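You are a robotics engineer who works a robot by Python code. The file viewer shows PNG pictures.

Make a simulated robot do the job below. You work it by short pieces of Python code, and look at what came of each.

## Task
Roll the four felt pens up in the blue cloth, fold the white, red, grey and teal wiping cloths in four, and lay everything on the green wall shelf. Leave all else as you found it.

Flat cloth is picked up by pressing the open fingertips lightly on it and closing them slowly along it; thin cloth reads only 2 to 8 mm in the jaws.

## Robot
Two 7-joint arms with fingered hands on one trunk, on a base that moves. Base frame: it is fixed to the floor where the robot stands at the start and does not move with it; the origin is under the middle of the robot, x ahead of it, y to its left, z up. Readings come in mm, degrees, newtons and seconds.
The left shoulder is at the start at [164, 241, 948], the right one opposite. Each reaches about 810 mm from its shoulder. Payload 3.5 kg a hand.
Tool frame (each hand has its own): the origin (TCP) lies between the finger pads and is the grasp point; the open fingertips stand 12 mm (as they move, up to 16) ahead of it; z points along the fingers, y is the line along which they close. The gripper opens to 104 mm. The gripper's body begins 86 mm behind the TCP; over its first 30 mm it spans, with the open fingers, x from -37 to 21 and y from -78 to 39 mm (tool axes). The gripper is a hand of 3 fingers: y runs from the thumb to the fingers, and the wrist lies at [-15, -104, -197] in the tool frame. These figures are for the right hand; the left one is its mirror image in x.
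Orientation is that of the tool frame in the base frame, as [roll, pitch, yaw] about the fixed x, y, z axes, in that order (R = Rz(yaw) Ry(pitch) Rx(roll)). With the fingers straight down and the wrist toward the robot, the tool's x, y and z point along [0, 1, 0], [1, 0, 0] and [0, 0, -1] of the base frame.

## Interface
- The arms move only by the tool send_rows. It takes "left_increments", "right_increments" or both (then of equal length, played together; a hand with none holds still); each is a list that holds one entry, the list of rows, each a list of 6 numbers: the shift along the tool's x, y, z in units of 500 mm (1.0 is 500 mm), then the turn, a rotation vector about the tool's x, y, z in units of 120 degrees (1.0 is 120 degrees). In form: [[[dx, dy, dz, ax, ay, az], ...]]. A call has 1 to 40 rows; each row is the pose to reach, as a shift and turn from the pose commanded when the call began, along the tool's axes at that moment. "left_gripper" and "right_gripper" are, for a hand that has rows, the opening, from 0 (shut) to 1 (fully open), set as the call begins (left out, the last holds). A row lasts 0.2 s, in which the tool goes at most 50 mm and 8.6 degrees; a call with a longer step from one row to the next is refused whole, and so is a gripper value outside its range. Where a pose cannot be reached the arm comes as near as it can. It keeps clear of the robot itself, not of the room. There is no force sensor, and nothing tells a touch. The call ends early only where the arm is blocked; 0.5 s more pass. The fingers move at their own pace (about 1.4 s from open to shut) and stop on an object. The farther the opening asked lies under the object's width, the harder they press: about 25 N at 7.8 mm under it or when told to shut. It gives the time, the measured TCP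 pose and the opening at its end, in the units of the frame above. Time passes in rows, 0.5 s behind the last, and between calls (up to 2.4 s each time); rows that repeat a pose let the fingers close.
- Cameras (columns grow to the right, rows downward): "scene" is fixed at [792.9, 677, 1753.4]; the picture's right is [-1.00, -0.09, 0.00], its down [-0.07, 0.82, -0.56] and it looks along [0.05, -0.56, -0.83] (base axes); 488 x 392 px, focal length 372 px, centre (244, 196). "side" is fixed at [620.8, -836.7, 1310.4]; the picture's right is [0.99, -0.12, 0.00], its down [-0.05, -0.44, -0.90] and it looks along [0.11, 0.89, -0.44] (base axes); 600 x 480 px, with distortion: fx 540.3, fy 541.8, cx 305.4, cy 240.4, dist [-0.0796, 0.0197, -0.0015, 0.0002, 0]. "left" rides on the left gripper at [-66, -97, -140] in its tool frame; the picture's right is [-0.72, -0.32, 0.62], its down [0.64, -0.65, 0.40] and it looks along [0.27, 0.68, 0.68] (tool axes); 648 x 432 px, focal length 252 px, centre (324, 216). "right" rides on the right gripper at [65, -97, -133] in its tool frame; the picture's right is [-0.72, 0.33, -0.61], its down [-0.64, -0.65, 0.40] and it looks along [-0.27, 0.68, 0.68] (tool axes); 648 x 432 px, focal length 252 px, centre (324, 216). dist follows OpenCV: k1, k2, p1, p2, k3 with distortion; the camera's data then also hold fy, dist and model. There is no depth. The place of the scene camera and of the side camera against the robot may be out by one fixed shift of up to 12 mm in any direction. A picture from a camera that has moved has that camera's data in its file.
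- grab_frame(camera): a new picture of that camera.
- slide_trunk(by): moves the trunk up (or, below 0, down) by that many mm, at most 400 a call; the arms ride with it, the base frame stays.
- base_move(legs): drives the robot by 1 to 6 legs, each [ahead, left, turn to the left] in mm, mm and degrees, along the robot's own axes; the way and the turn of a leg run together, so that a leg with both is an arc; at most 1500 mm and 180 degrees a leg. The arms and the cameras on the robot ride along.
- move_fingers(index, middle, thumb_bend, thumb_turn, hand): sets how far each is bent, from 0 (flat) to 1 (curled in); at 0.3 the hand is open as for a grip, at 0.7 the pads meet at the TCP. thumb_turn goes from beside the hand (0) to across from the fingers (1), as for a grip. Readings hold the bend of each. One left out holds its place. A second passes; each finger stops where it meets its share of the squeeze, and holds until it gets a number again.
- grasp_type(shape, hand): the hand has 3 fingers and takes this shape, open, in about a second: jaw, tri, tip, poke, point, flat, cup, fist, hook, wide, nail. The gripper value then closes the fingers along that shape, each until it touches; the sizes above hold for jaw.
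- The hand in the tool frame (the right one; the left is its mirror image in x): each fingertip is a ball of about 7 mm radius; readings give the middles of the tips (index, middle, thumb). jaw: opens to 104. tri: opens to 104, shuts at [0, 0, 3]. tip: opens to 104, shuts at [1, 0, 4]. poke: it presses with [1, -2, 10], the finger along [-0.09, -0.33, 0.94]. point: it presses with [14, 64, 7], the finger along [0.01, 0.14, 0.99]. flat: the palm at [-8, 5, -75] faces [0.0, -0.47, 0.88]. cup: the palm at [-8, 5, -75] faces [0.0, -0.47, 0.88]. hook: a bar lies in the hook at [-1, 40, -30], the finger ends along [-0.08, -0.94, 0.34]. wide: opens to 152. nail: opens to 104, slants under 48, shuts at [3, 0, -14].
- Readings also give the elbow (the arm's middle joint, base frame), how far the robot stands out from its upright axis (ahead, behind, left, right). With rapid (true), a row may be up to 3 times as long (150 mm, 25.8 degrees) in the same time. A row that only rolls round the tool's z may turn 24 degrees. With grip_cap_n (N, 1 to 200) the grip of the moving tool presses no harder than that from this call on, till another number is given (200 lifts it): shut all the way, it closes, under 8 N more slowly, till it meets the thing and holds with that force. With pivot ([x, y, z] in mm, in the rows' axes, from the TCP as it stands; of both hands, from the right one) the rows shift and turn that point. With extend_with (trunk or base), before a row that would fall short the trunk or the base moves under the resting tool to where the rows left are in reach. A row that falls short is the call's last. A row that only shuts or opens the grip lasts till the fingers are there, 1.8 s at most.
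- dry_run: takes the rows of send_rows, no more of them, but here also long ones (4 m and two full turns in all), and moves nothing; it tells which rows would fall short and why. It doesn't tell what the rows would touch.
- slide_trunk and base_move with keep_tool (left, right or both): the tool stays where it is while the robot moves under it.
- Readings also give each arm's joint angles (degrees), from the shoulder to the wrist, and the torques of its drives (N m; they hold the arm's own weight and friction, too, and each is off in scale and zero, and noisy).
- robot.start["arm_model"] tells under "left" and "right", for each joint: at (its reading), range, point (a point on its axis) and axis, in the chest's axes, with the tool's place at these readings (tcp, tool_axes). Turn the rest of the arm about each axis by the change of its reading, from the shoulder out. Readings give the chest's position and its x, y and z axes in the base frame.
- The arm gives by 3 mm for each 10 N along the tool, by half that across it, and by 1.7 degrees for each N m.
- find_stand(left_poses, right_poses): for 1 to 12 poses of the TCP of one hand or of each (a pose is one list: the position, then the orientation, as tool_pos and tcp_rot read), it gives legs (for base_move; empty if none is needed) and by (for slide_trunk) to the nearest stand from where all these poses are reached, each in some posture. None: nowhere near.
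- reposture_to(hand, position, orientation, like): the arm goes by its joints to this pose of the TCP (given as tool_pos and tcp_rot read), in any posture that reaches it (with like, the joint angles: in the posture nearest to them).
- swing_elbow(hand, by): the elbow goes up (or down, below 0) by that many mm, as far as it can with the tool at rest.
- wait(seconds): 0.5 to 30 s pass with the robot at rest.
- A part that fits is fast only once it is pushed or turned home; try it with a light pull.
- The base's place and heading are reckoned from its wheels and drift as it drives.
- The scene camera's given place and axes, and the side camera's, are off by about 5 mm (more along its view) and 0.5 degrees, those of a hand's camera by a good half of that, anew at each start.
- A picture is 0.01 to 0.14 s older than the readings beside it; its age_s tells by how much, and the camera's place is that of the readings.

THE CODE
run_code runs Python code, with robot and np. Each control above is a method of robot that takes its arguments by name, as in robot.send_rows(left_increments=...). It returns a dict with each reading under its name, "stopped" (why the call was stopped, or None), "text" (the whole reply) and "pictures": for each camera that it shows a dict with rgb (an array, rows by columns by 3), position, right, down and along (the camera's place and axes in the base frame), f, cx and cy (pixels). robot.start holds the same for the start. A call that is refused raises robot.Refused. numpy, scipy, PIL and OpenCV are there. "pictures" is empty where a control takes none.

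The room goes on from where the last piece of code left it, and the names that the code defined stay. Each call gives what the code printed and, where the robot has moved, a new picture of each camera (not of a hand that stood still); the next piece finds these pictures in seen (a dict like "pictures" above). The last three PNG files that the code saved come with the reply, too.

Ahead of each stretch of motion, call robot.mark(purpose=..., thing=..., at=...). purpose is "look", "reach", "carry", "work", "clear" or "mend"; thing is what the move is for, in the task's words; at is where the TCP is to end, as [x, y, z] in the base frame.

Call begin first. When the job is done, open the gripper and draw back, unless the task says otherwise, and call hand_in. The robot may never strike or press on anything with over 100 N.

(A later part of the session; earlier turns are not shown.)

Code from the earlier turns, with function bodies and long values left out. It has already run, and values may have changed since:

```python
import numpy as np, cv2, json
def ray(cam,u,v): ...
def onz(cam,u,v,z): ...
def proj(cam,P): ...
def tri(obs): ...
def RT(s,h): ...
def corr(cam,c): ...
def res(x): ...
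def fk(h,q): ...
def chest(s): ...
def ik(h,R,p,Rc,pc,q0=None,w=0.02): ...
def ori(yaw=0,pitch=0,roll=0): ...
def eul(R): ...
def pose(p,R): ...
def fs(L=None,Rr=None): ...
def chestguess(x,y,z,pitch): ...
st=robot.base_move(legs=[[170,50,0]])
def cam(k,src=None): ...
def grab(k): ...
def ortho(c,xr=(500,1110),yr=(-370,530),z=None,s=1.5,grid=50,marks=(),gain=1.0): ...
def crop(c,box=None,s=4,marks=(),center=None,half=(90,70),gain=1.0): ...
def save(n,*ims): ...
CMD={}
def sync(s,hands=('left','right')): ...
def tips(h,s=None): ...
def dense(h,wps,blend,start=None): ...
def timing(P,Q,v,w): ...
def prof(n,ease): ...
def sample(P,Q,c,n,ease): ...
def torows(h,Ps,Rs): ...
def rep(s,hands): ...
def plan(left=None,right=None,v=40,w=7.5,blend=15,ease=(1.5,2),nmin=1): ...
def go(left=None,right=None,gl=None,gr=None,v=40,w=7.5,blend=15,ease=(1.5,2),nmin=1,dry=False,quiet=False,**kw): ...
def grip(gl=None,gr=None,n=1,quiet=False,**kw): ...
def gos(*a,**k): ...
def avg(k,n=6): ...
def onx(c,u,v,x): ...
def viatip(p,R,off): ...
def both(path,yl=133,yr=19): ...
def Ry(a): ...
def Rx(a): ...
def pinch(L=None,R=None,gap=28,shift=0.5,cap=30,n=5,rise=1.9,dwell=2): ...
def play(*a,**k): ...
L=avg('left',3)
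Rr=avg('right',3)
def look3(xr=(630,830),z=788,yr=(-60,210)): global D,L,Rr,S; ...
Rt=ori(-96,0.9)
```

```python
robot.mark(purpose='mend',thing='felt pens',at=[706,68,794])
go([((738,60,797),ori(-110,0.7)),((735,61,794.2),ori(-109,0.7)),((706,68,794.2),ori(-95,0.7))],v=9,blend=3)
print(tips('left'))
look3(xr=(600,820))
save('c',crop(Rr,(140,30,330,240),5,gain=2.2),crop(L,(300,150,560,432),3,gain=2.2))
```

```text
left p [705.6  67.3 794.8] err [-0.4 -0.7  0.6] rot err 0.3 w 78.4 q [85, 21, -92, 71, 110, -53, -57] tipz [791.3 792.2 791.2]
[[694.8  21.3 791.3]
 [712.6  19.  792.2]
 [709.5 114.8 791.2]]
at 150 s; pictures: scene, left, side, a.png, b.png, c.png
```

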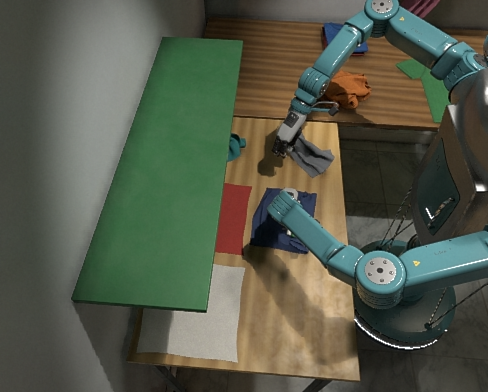

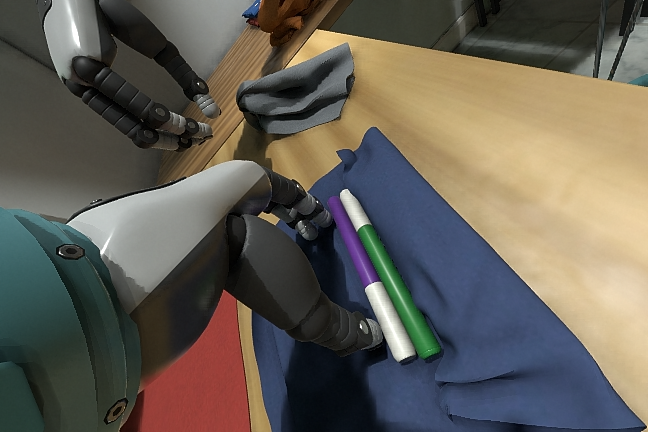

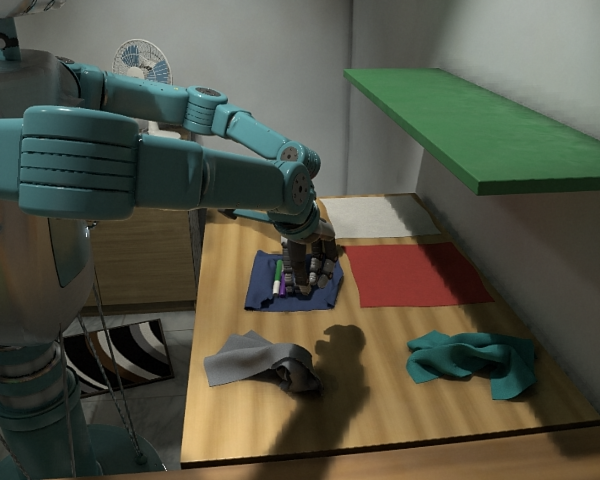

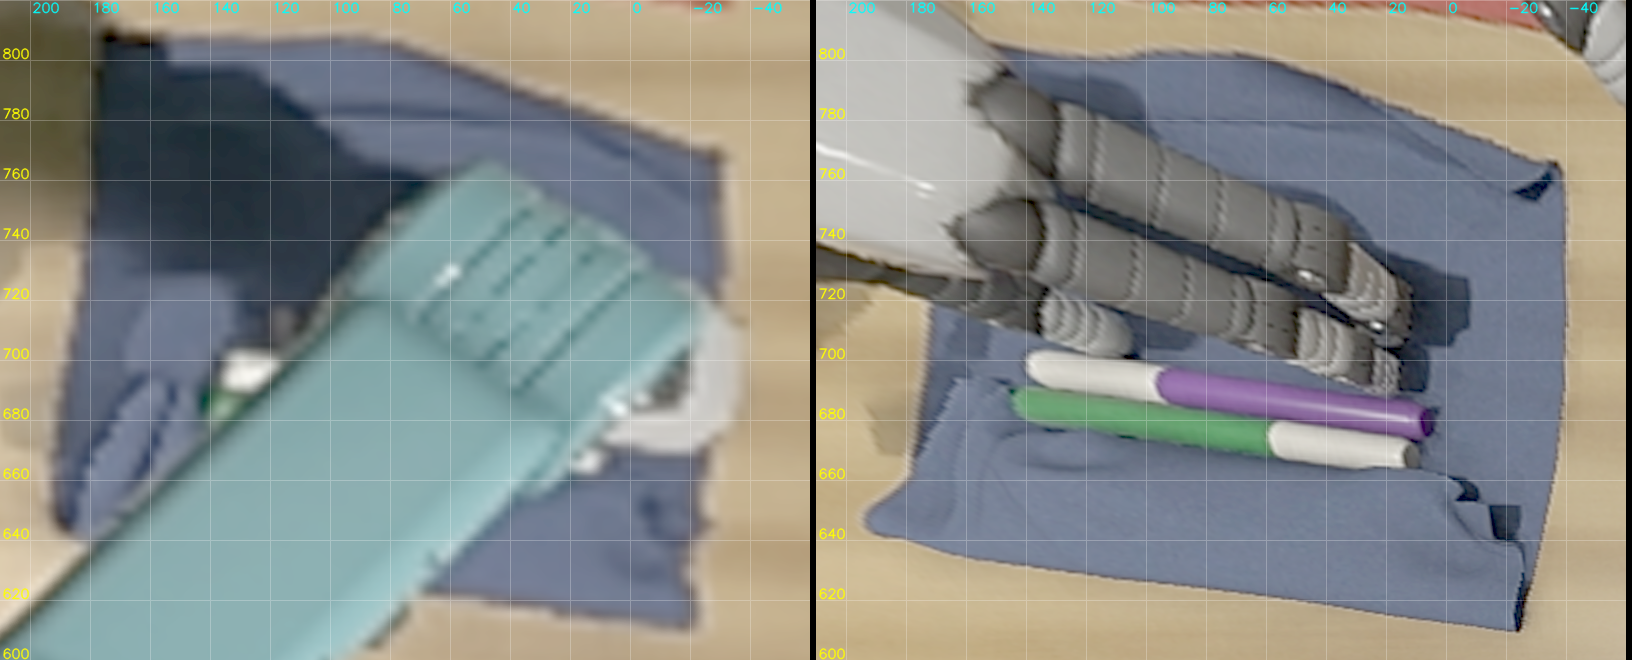

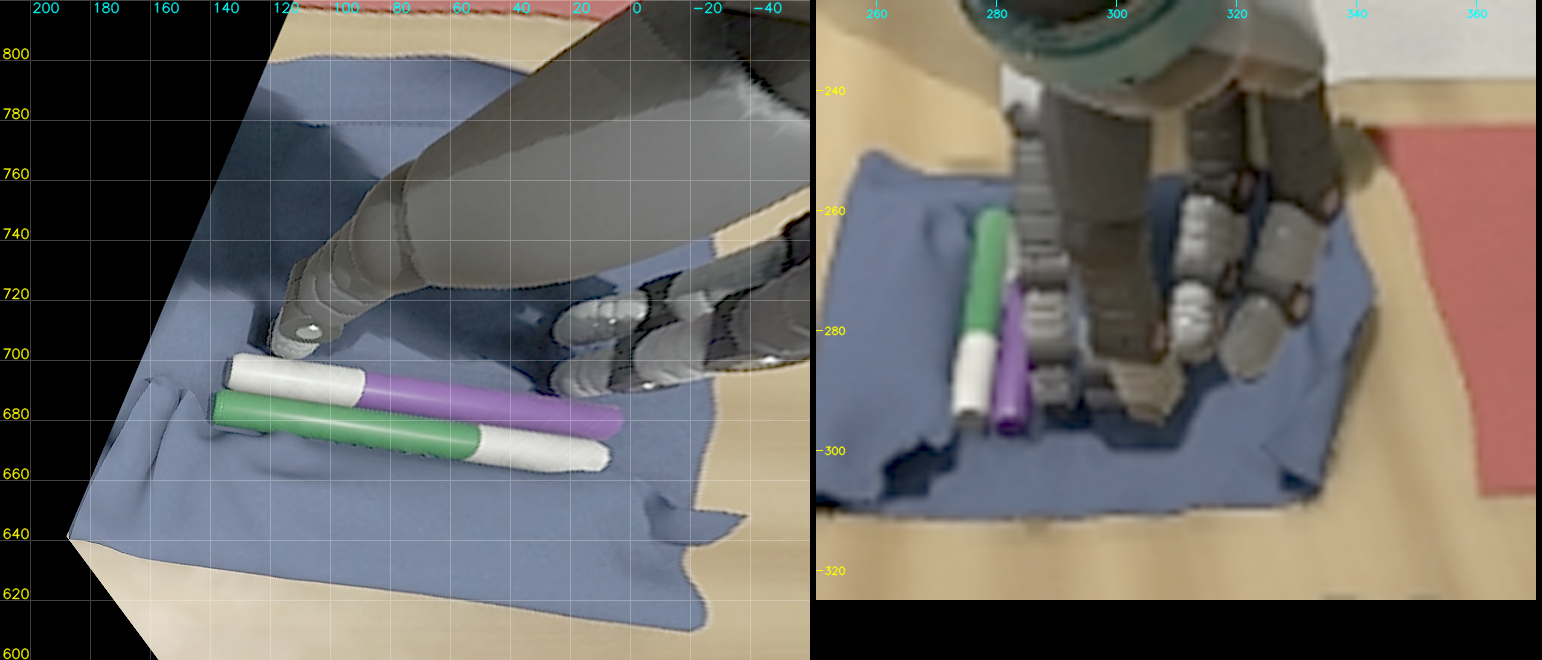

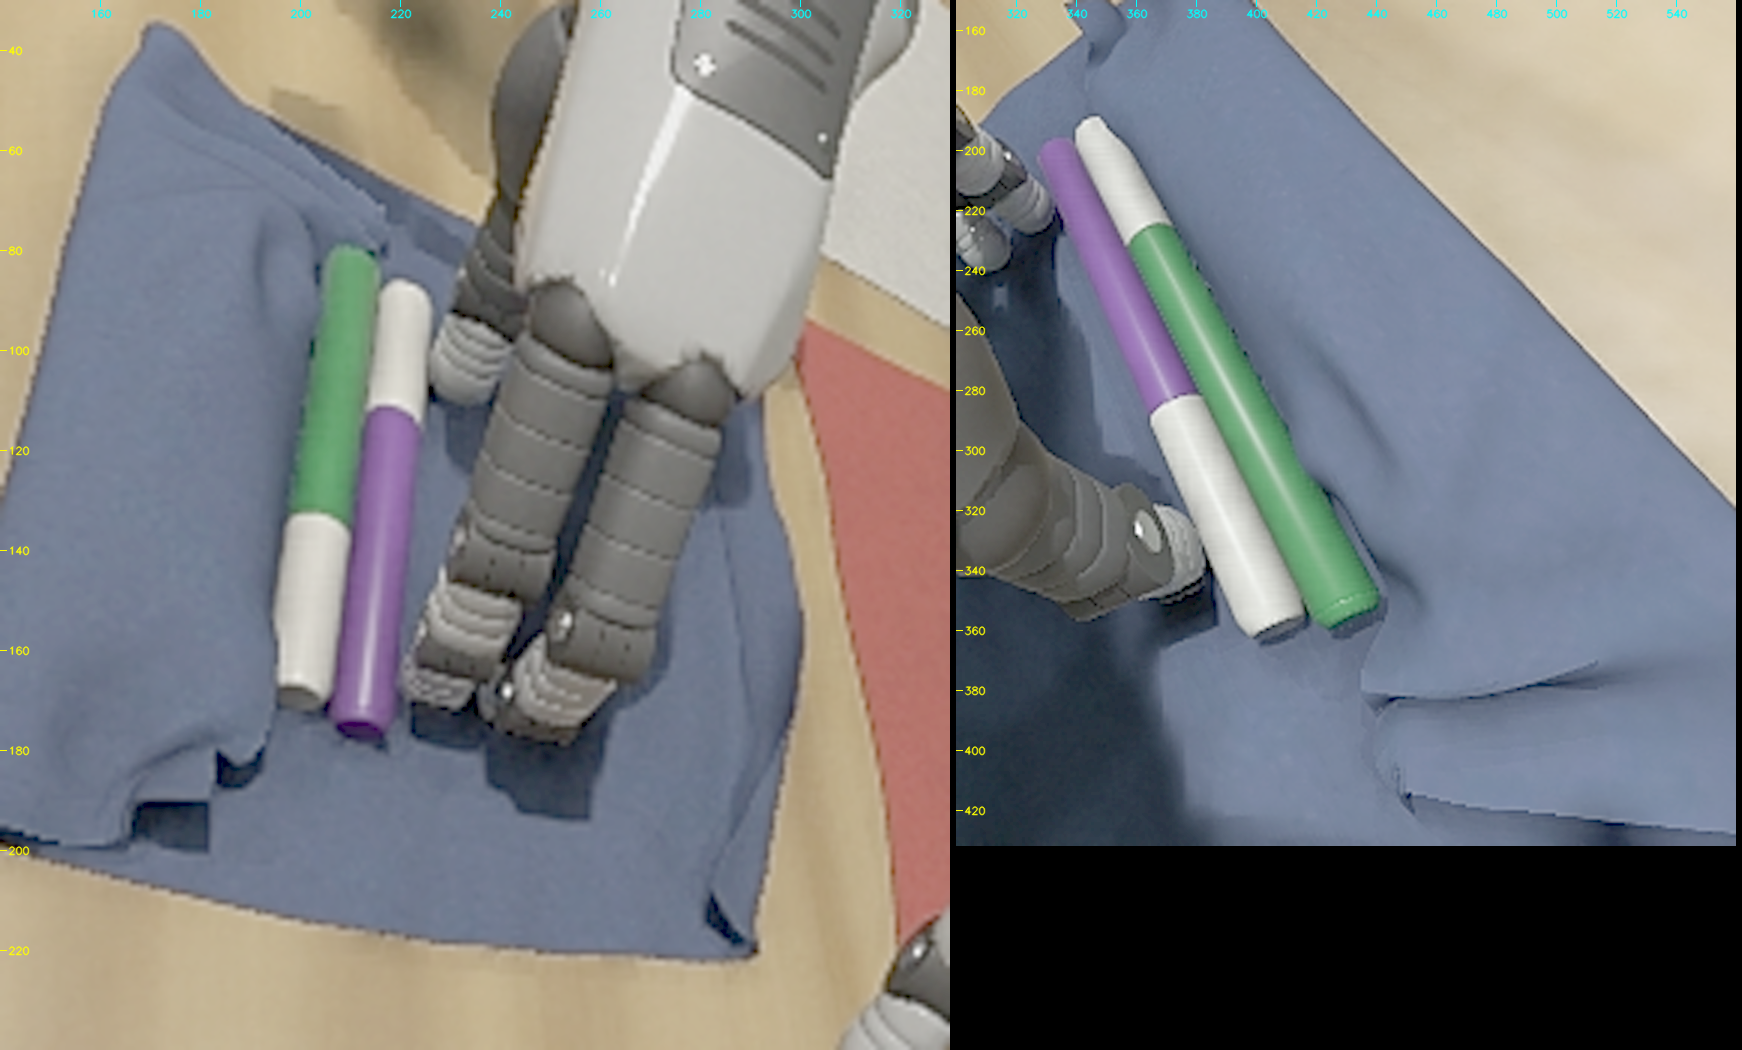

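```python
robot.mark(purpose='mend',thing='felt pens',at=[690,70,794])
go([((690,70,794.2),ori(-93.5,0.7))],v=7)
print(tips('left'))
look3(xr=(600,820))
save('c',crop(Rr,(120,20,310,230),5,gain=2.2),crop(L,(300,120,580,432),3,gain=2.2))
```

```text
left p [690.3  70.3 794.5] err [0.3 0.3 0.3] rot err 0.3 w 78.4 q [86, 24, -93, 78, 107, -50, -52] tipz [791.  791.9 790.9]
[[680.5  24.1 791. ]
 [698.3  22.1 791.9]
 [693.2 117.9 790.9]]
at 151 s; pictures: scene, left, side, a.png, b.png, c.png
```

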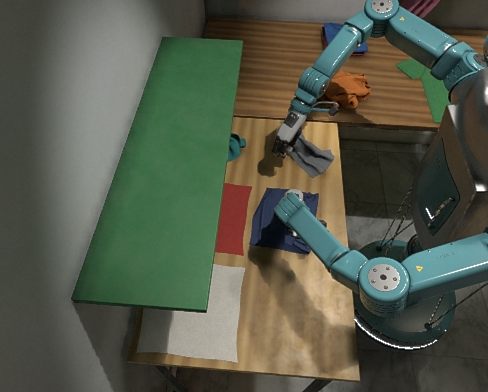

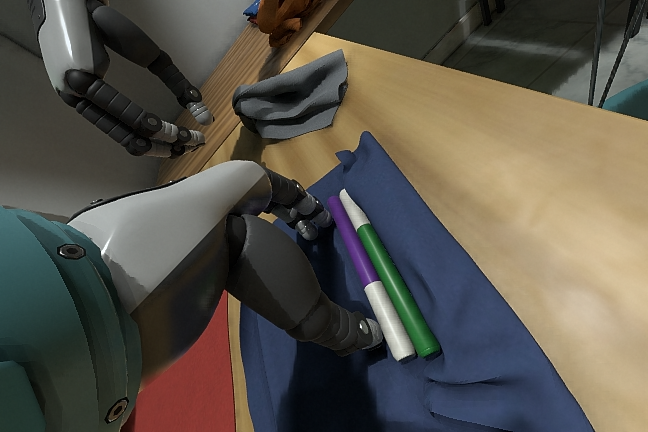

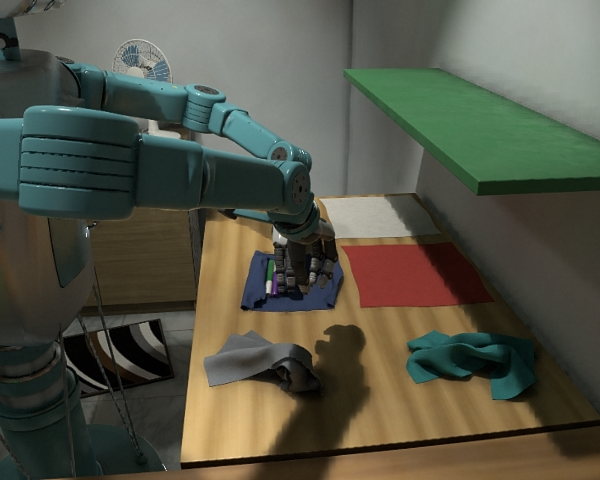

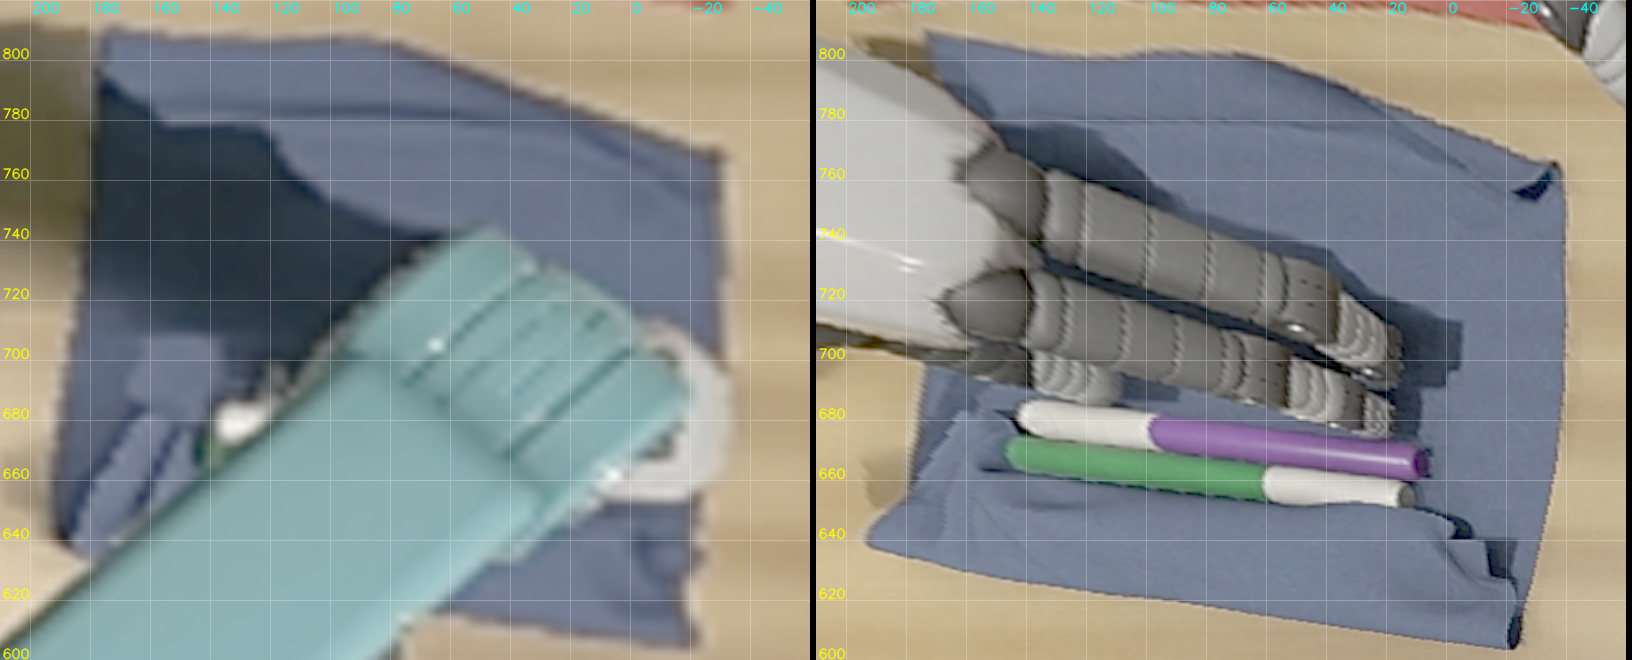

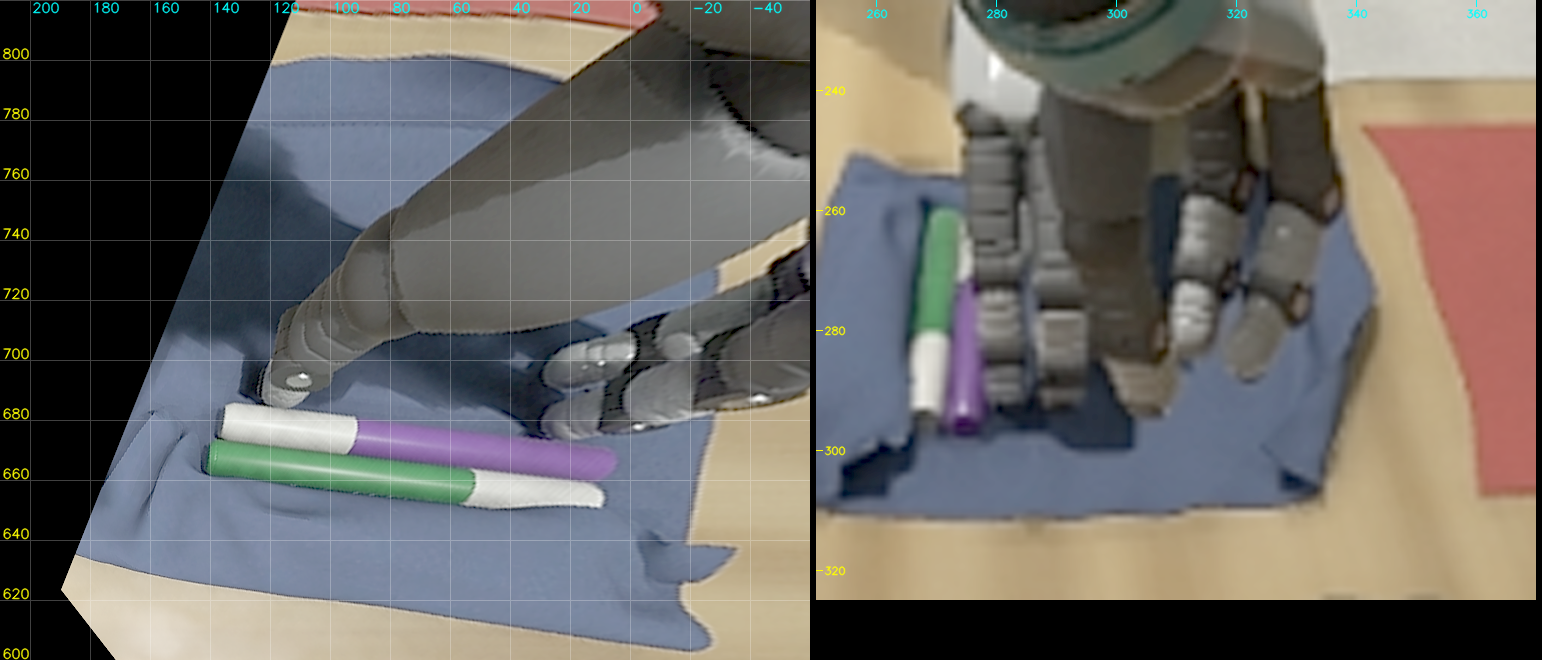

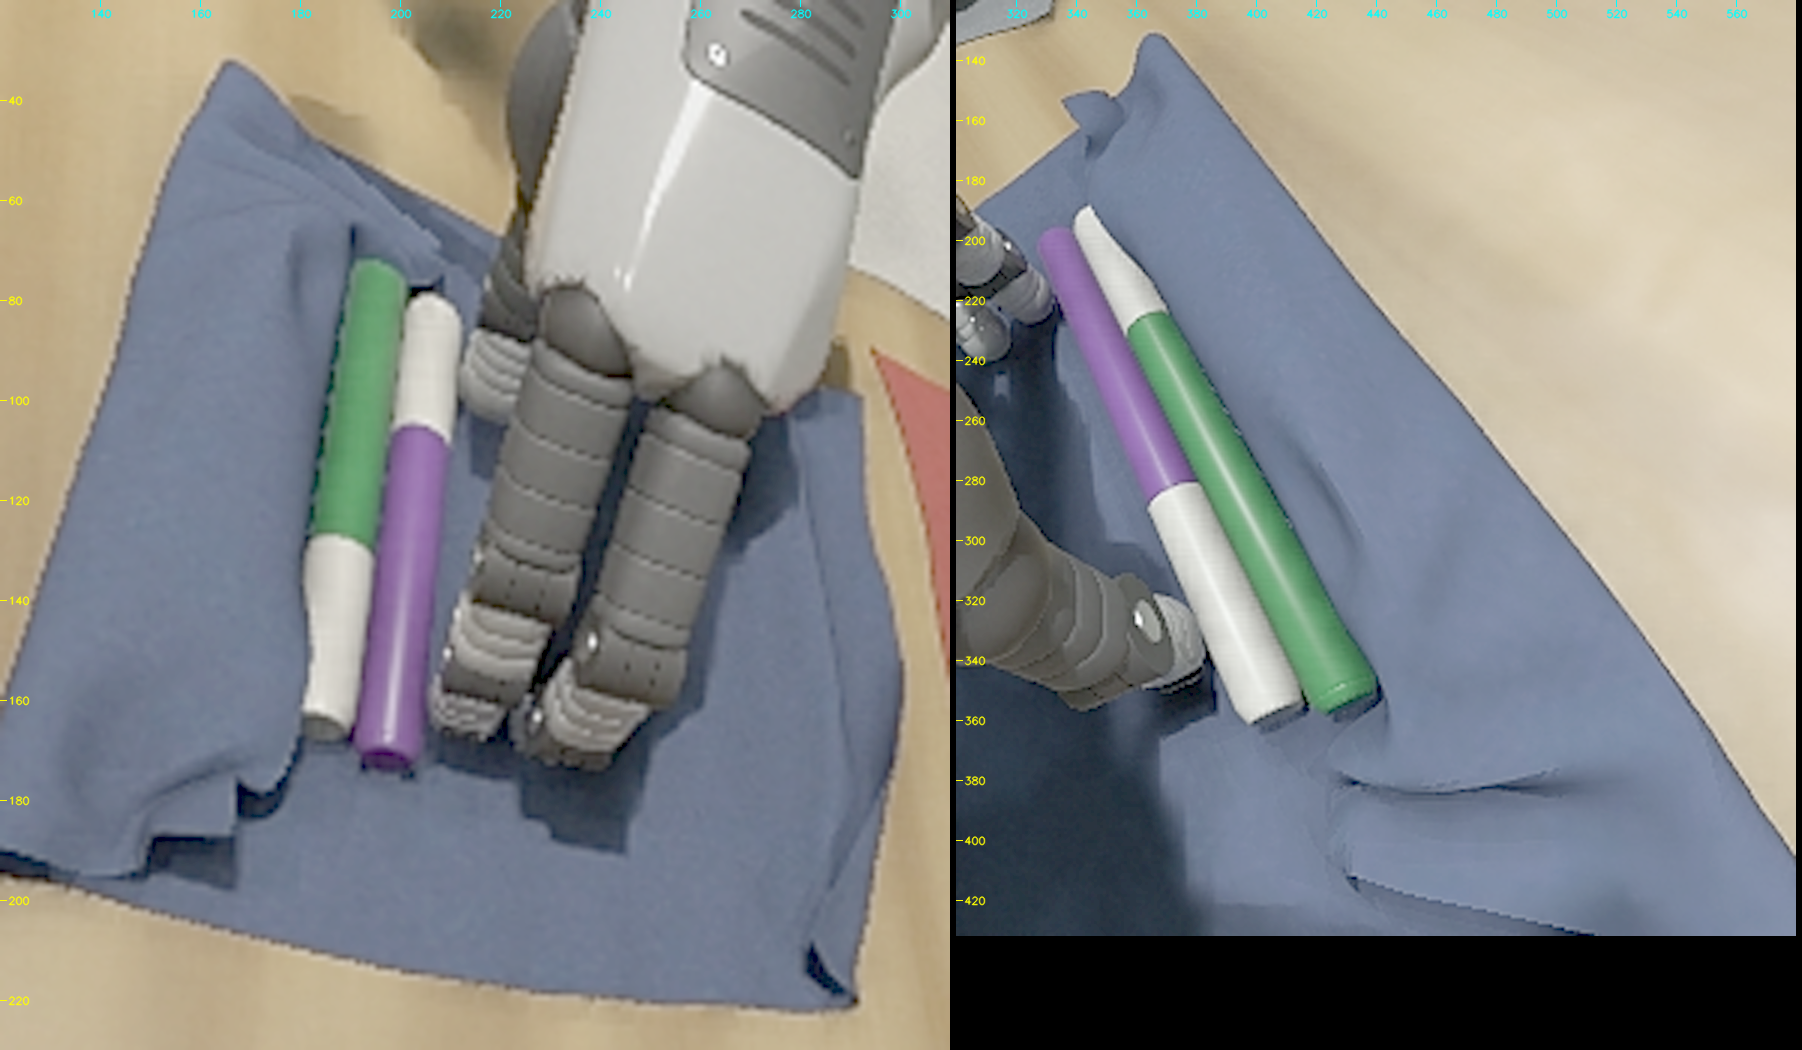

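```python
L=avg('left',12);Rr=avg('right',12);S=avg('scene',12)
def enh(c,xr,yr,z,s=5,lo=None,hi=None):
    im=np.array(ortho(c,xr,yr,z=z,s=s,grid=20,gain=1.0)).astype(float)
    b=im[...,2]; m=(im[...,2]>im[...,0]+12)
    lo_,hi_=np.percentile(b[m],[4,97])
    g=np.clip((b-lo_)/(hi_-lo_),0,1)*255
    out=np.where(m[...,None],np.stack([g]*3,-1),im)
    return out.astype(np.uint8)
save('a',enh(L,(595,705),(-40,200),792,6))
save('b',enh(Rr,(595,705),(-40,200),792,6))
import dis
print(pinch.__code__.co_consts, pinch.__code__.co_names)
```

```text
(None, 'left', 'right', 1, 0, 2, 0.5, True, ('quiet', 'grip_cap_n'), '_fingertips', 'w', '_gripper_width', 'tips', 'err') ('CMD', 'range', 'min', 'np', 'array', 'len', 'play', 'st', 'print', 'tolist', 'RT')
at 151 s; pictures: a.png, b.png
```

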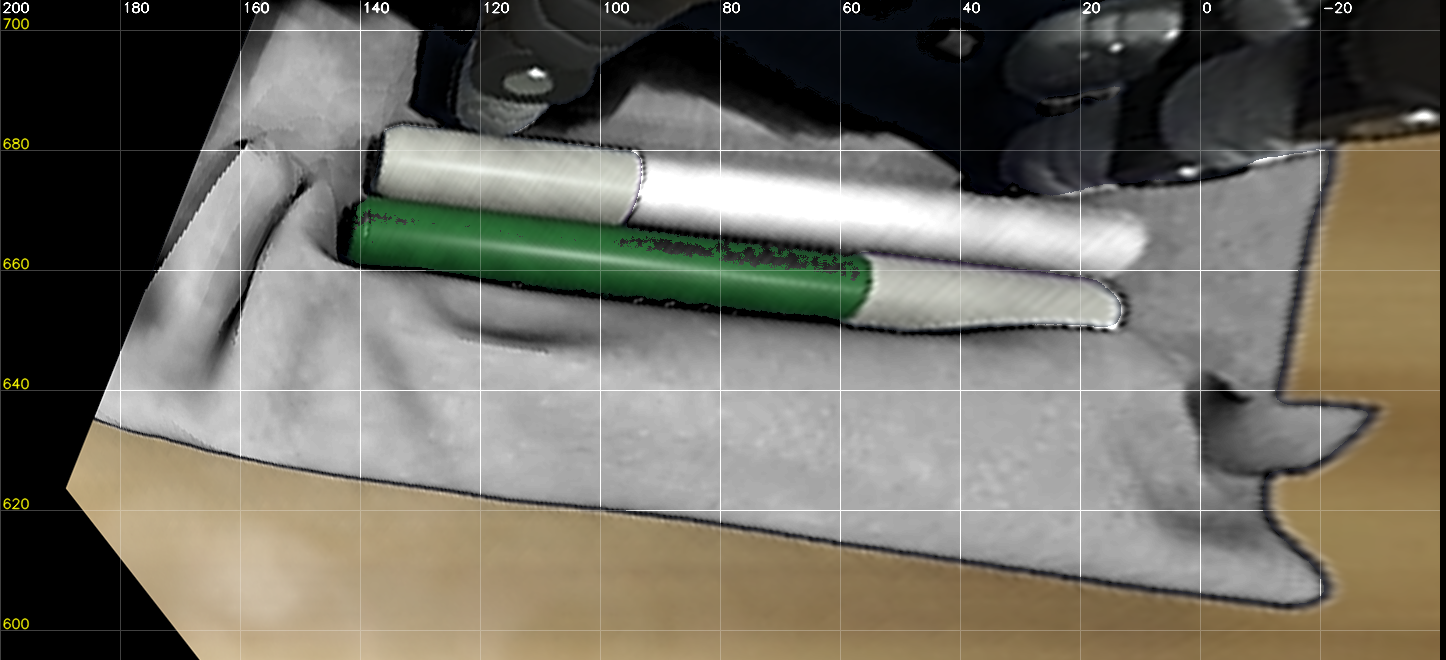

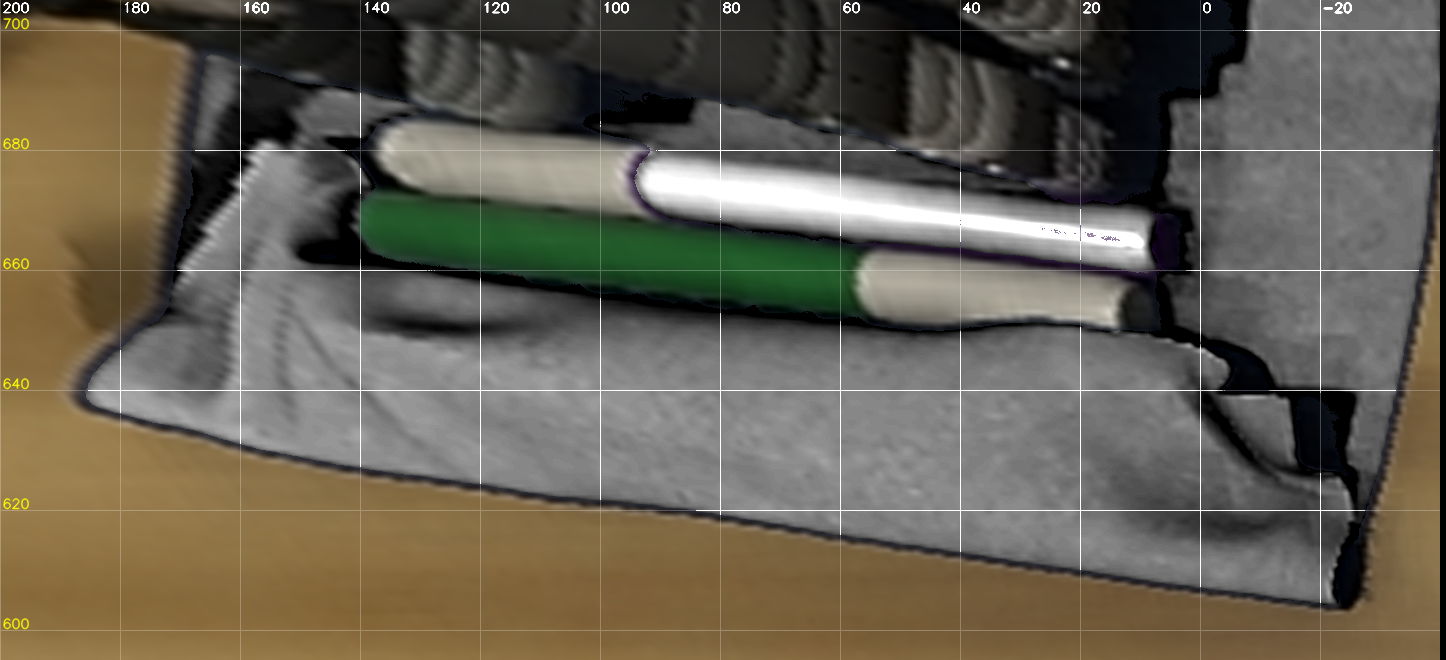

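```python
robot.mark(purpose='mend',thing='blue cloth',at=[644,95,804])
Rt=ori(-93.5,0.7)
go([((694,71,814),Rt)],v=12)
go([((650,93,816),Rt),((644,95,812),Rt)],gl=30,v=11,nmin=6)
go([((644,95,803.6),Rt)],v=5)
print(tips('left'))
pinch(L=1,gap=30,shift=0.0,cap=30)
p=CMD['left'][1]
go([((p[0]+1,p[1],820),)],v=6,ease=(4,2))
look3(xr=(600,820))
save('c',crop(Rr,(120,20,310,230),5,gain=2.2),crop(L,(240,120,520,432),3,gain=2.2))
```

```text
left p [693.2  70.3 814.8] err [-0.8 -0.7  0.8] rot err 0.4 w 78.4 q [88, 24, -94, 79, 109, -51, -51] tipz [811.4 812.3 811.1]
left p [643.2  95.  812.8] err [-0.8  0.   0.8] rot err 0.3 w 27.7 q [89, 34, -96, 95, 103, -47, -42] tipz [808.5 809.5 809.4]
left p [644.7  94.5 806.1] err [ 0.7 -0.5  2.5] rot err 0.4 w 29.4 q [88, 33, -96, 94, 103, -46, -43] tipz [802.5 802.8 802.3]
[[637.4  73.1 802.5]
 [654.1  72.6 802.8]
 [647.1 115.9 802.3]]
left w 0.0 tips [[-5.2, 3.2, 4.0], [11.4, 1.0, 5.2], [0.3, -5.9, 4.7]] err [-0.6 -0.2  1.5]
left p [644.9  95.  820.7] err [-0.1  0.   0.7] rot err 0.3 w 0.0 q [90, 34, -97, 96, 104, -47, -42] tipz [816.6 815.6 818.5]
at 158 s; pictures: scene, left, side, a.png, b.png, c.png
```

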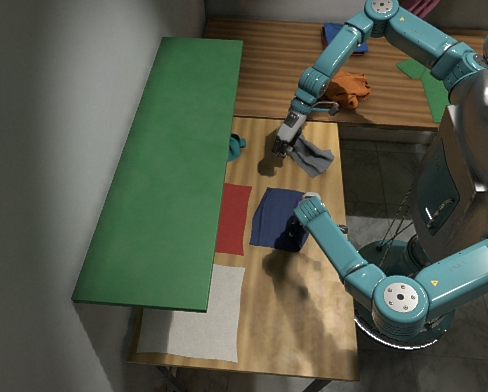

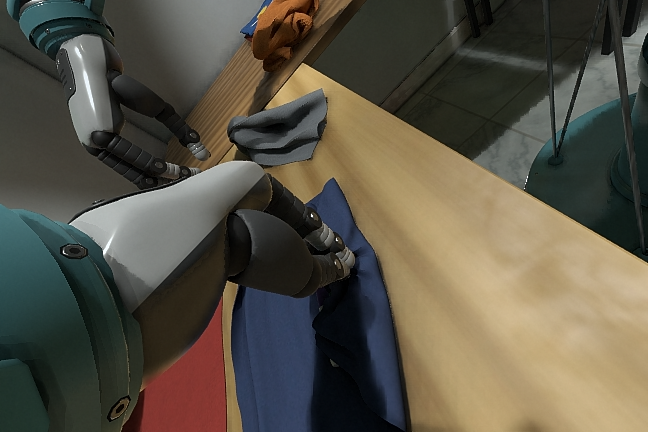

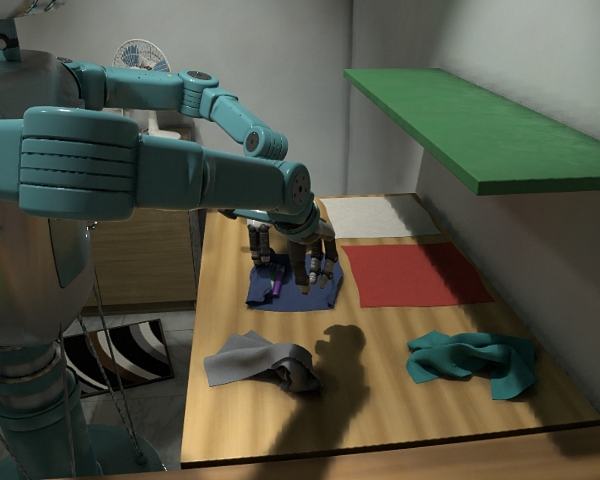

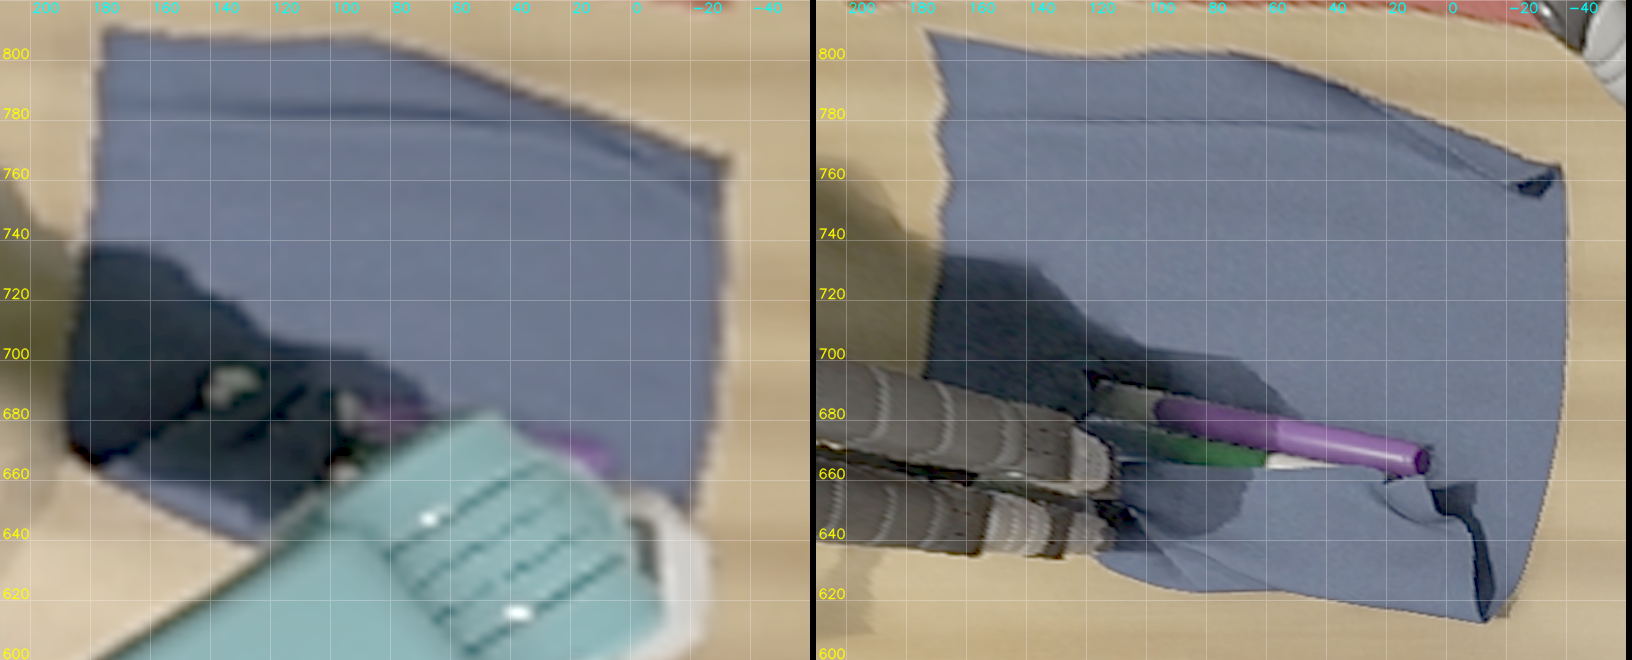

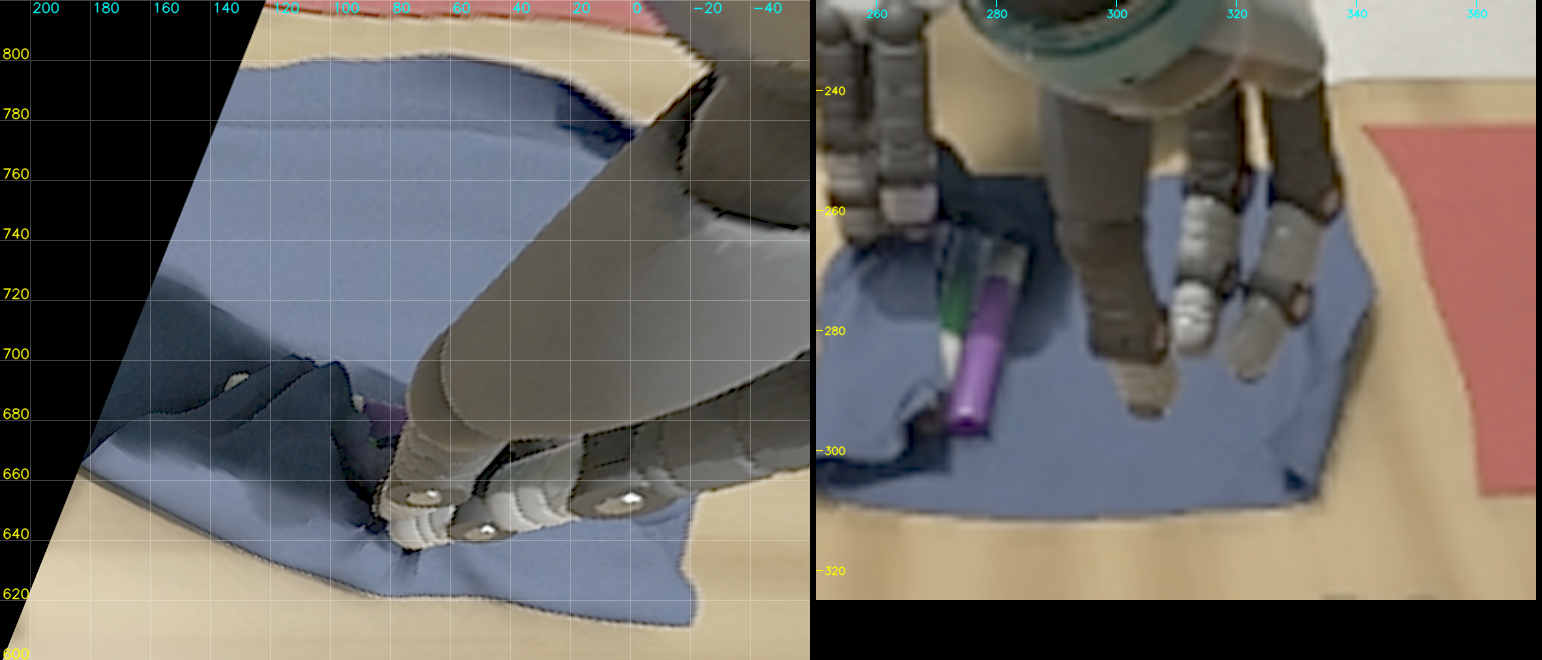

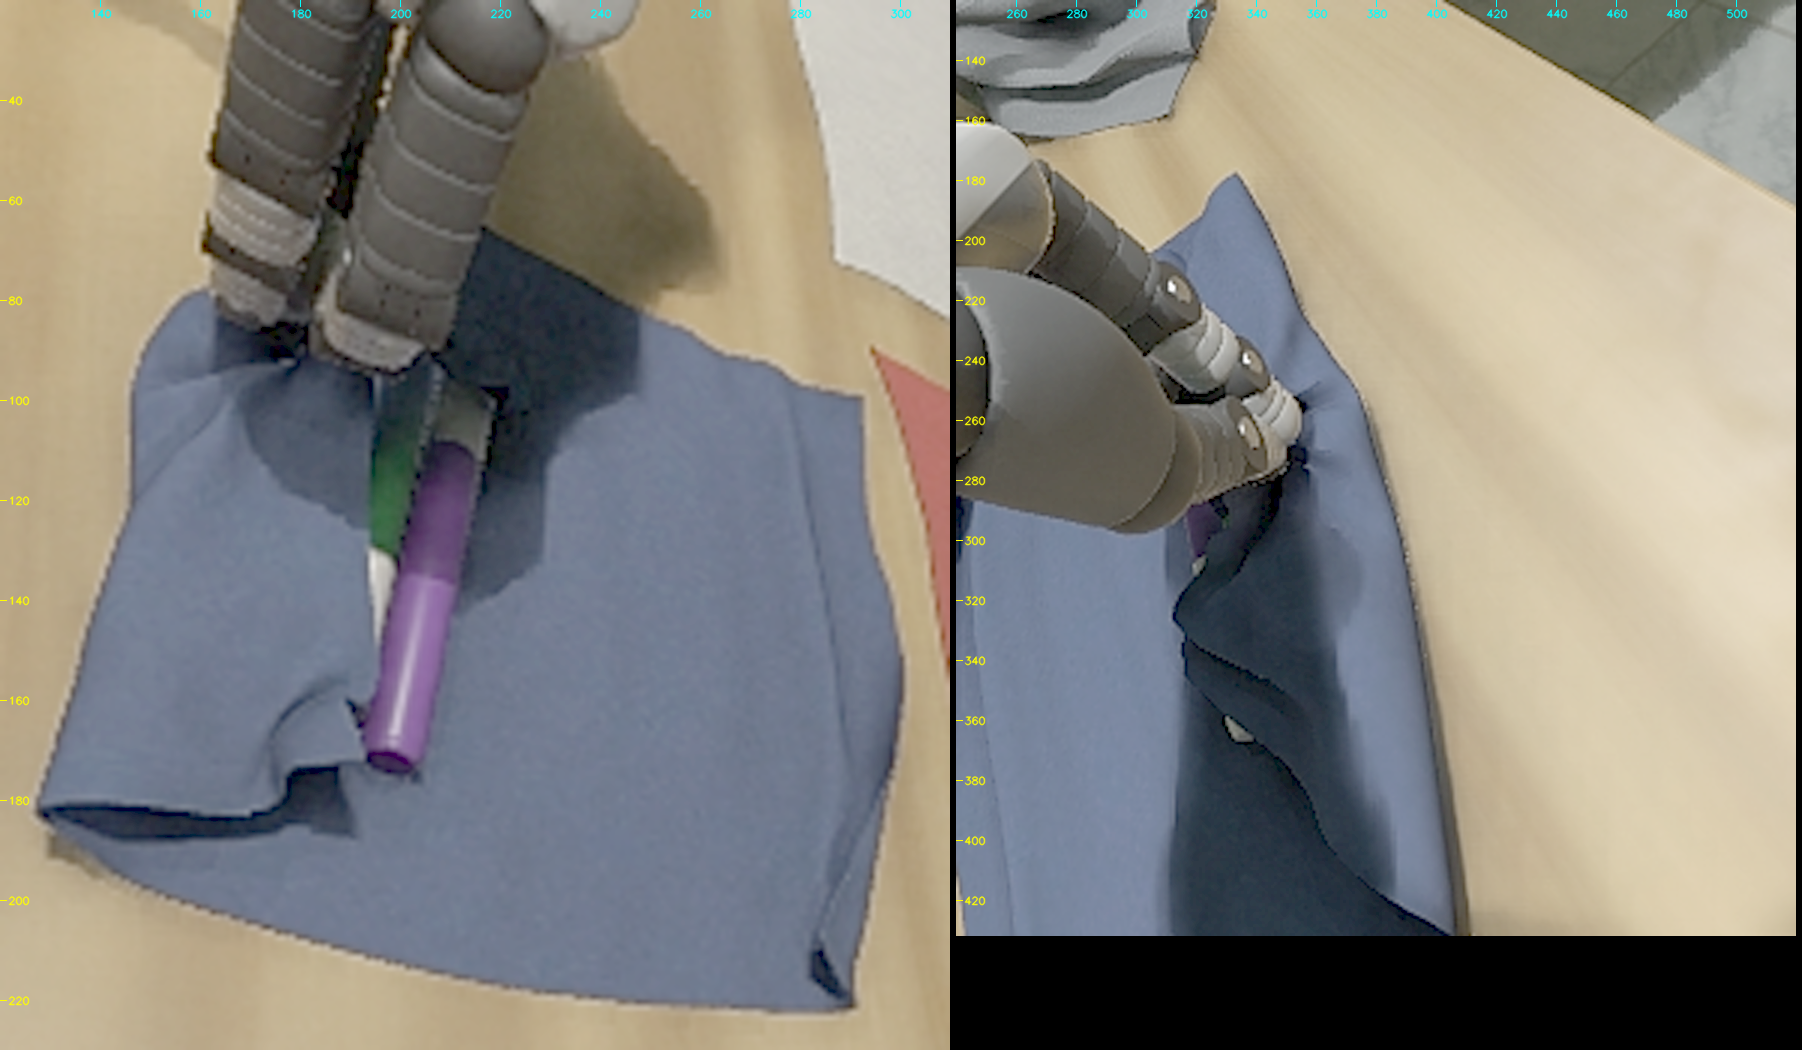

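```python
robot.mark(purpose='work',thing='blue cloth',at=[675,91,809])
go([((660,93,817),Rt),((675,91,809),Rt)],v=8)
look3(xr=(600,820))
save('c',crop(Rr,(120,20,310,230),5,gain=2.2),crop(L,(240,120,520,432),3,gain=2.2))
```

```text
left p [674.7  91.2 809.6] err [-0.2  0.2  0.6] rot err 0.4 w 0.0 q [88, 29, -94, 86, 107, -50, -49] tipz [805.5 804.4 807.4]
at 159 s; pictures: scene, left, side, a.png, b.png, c.png
```

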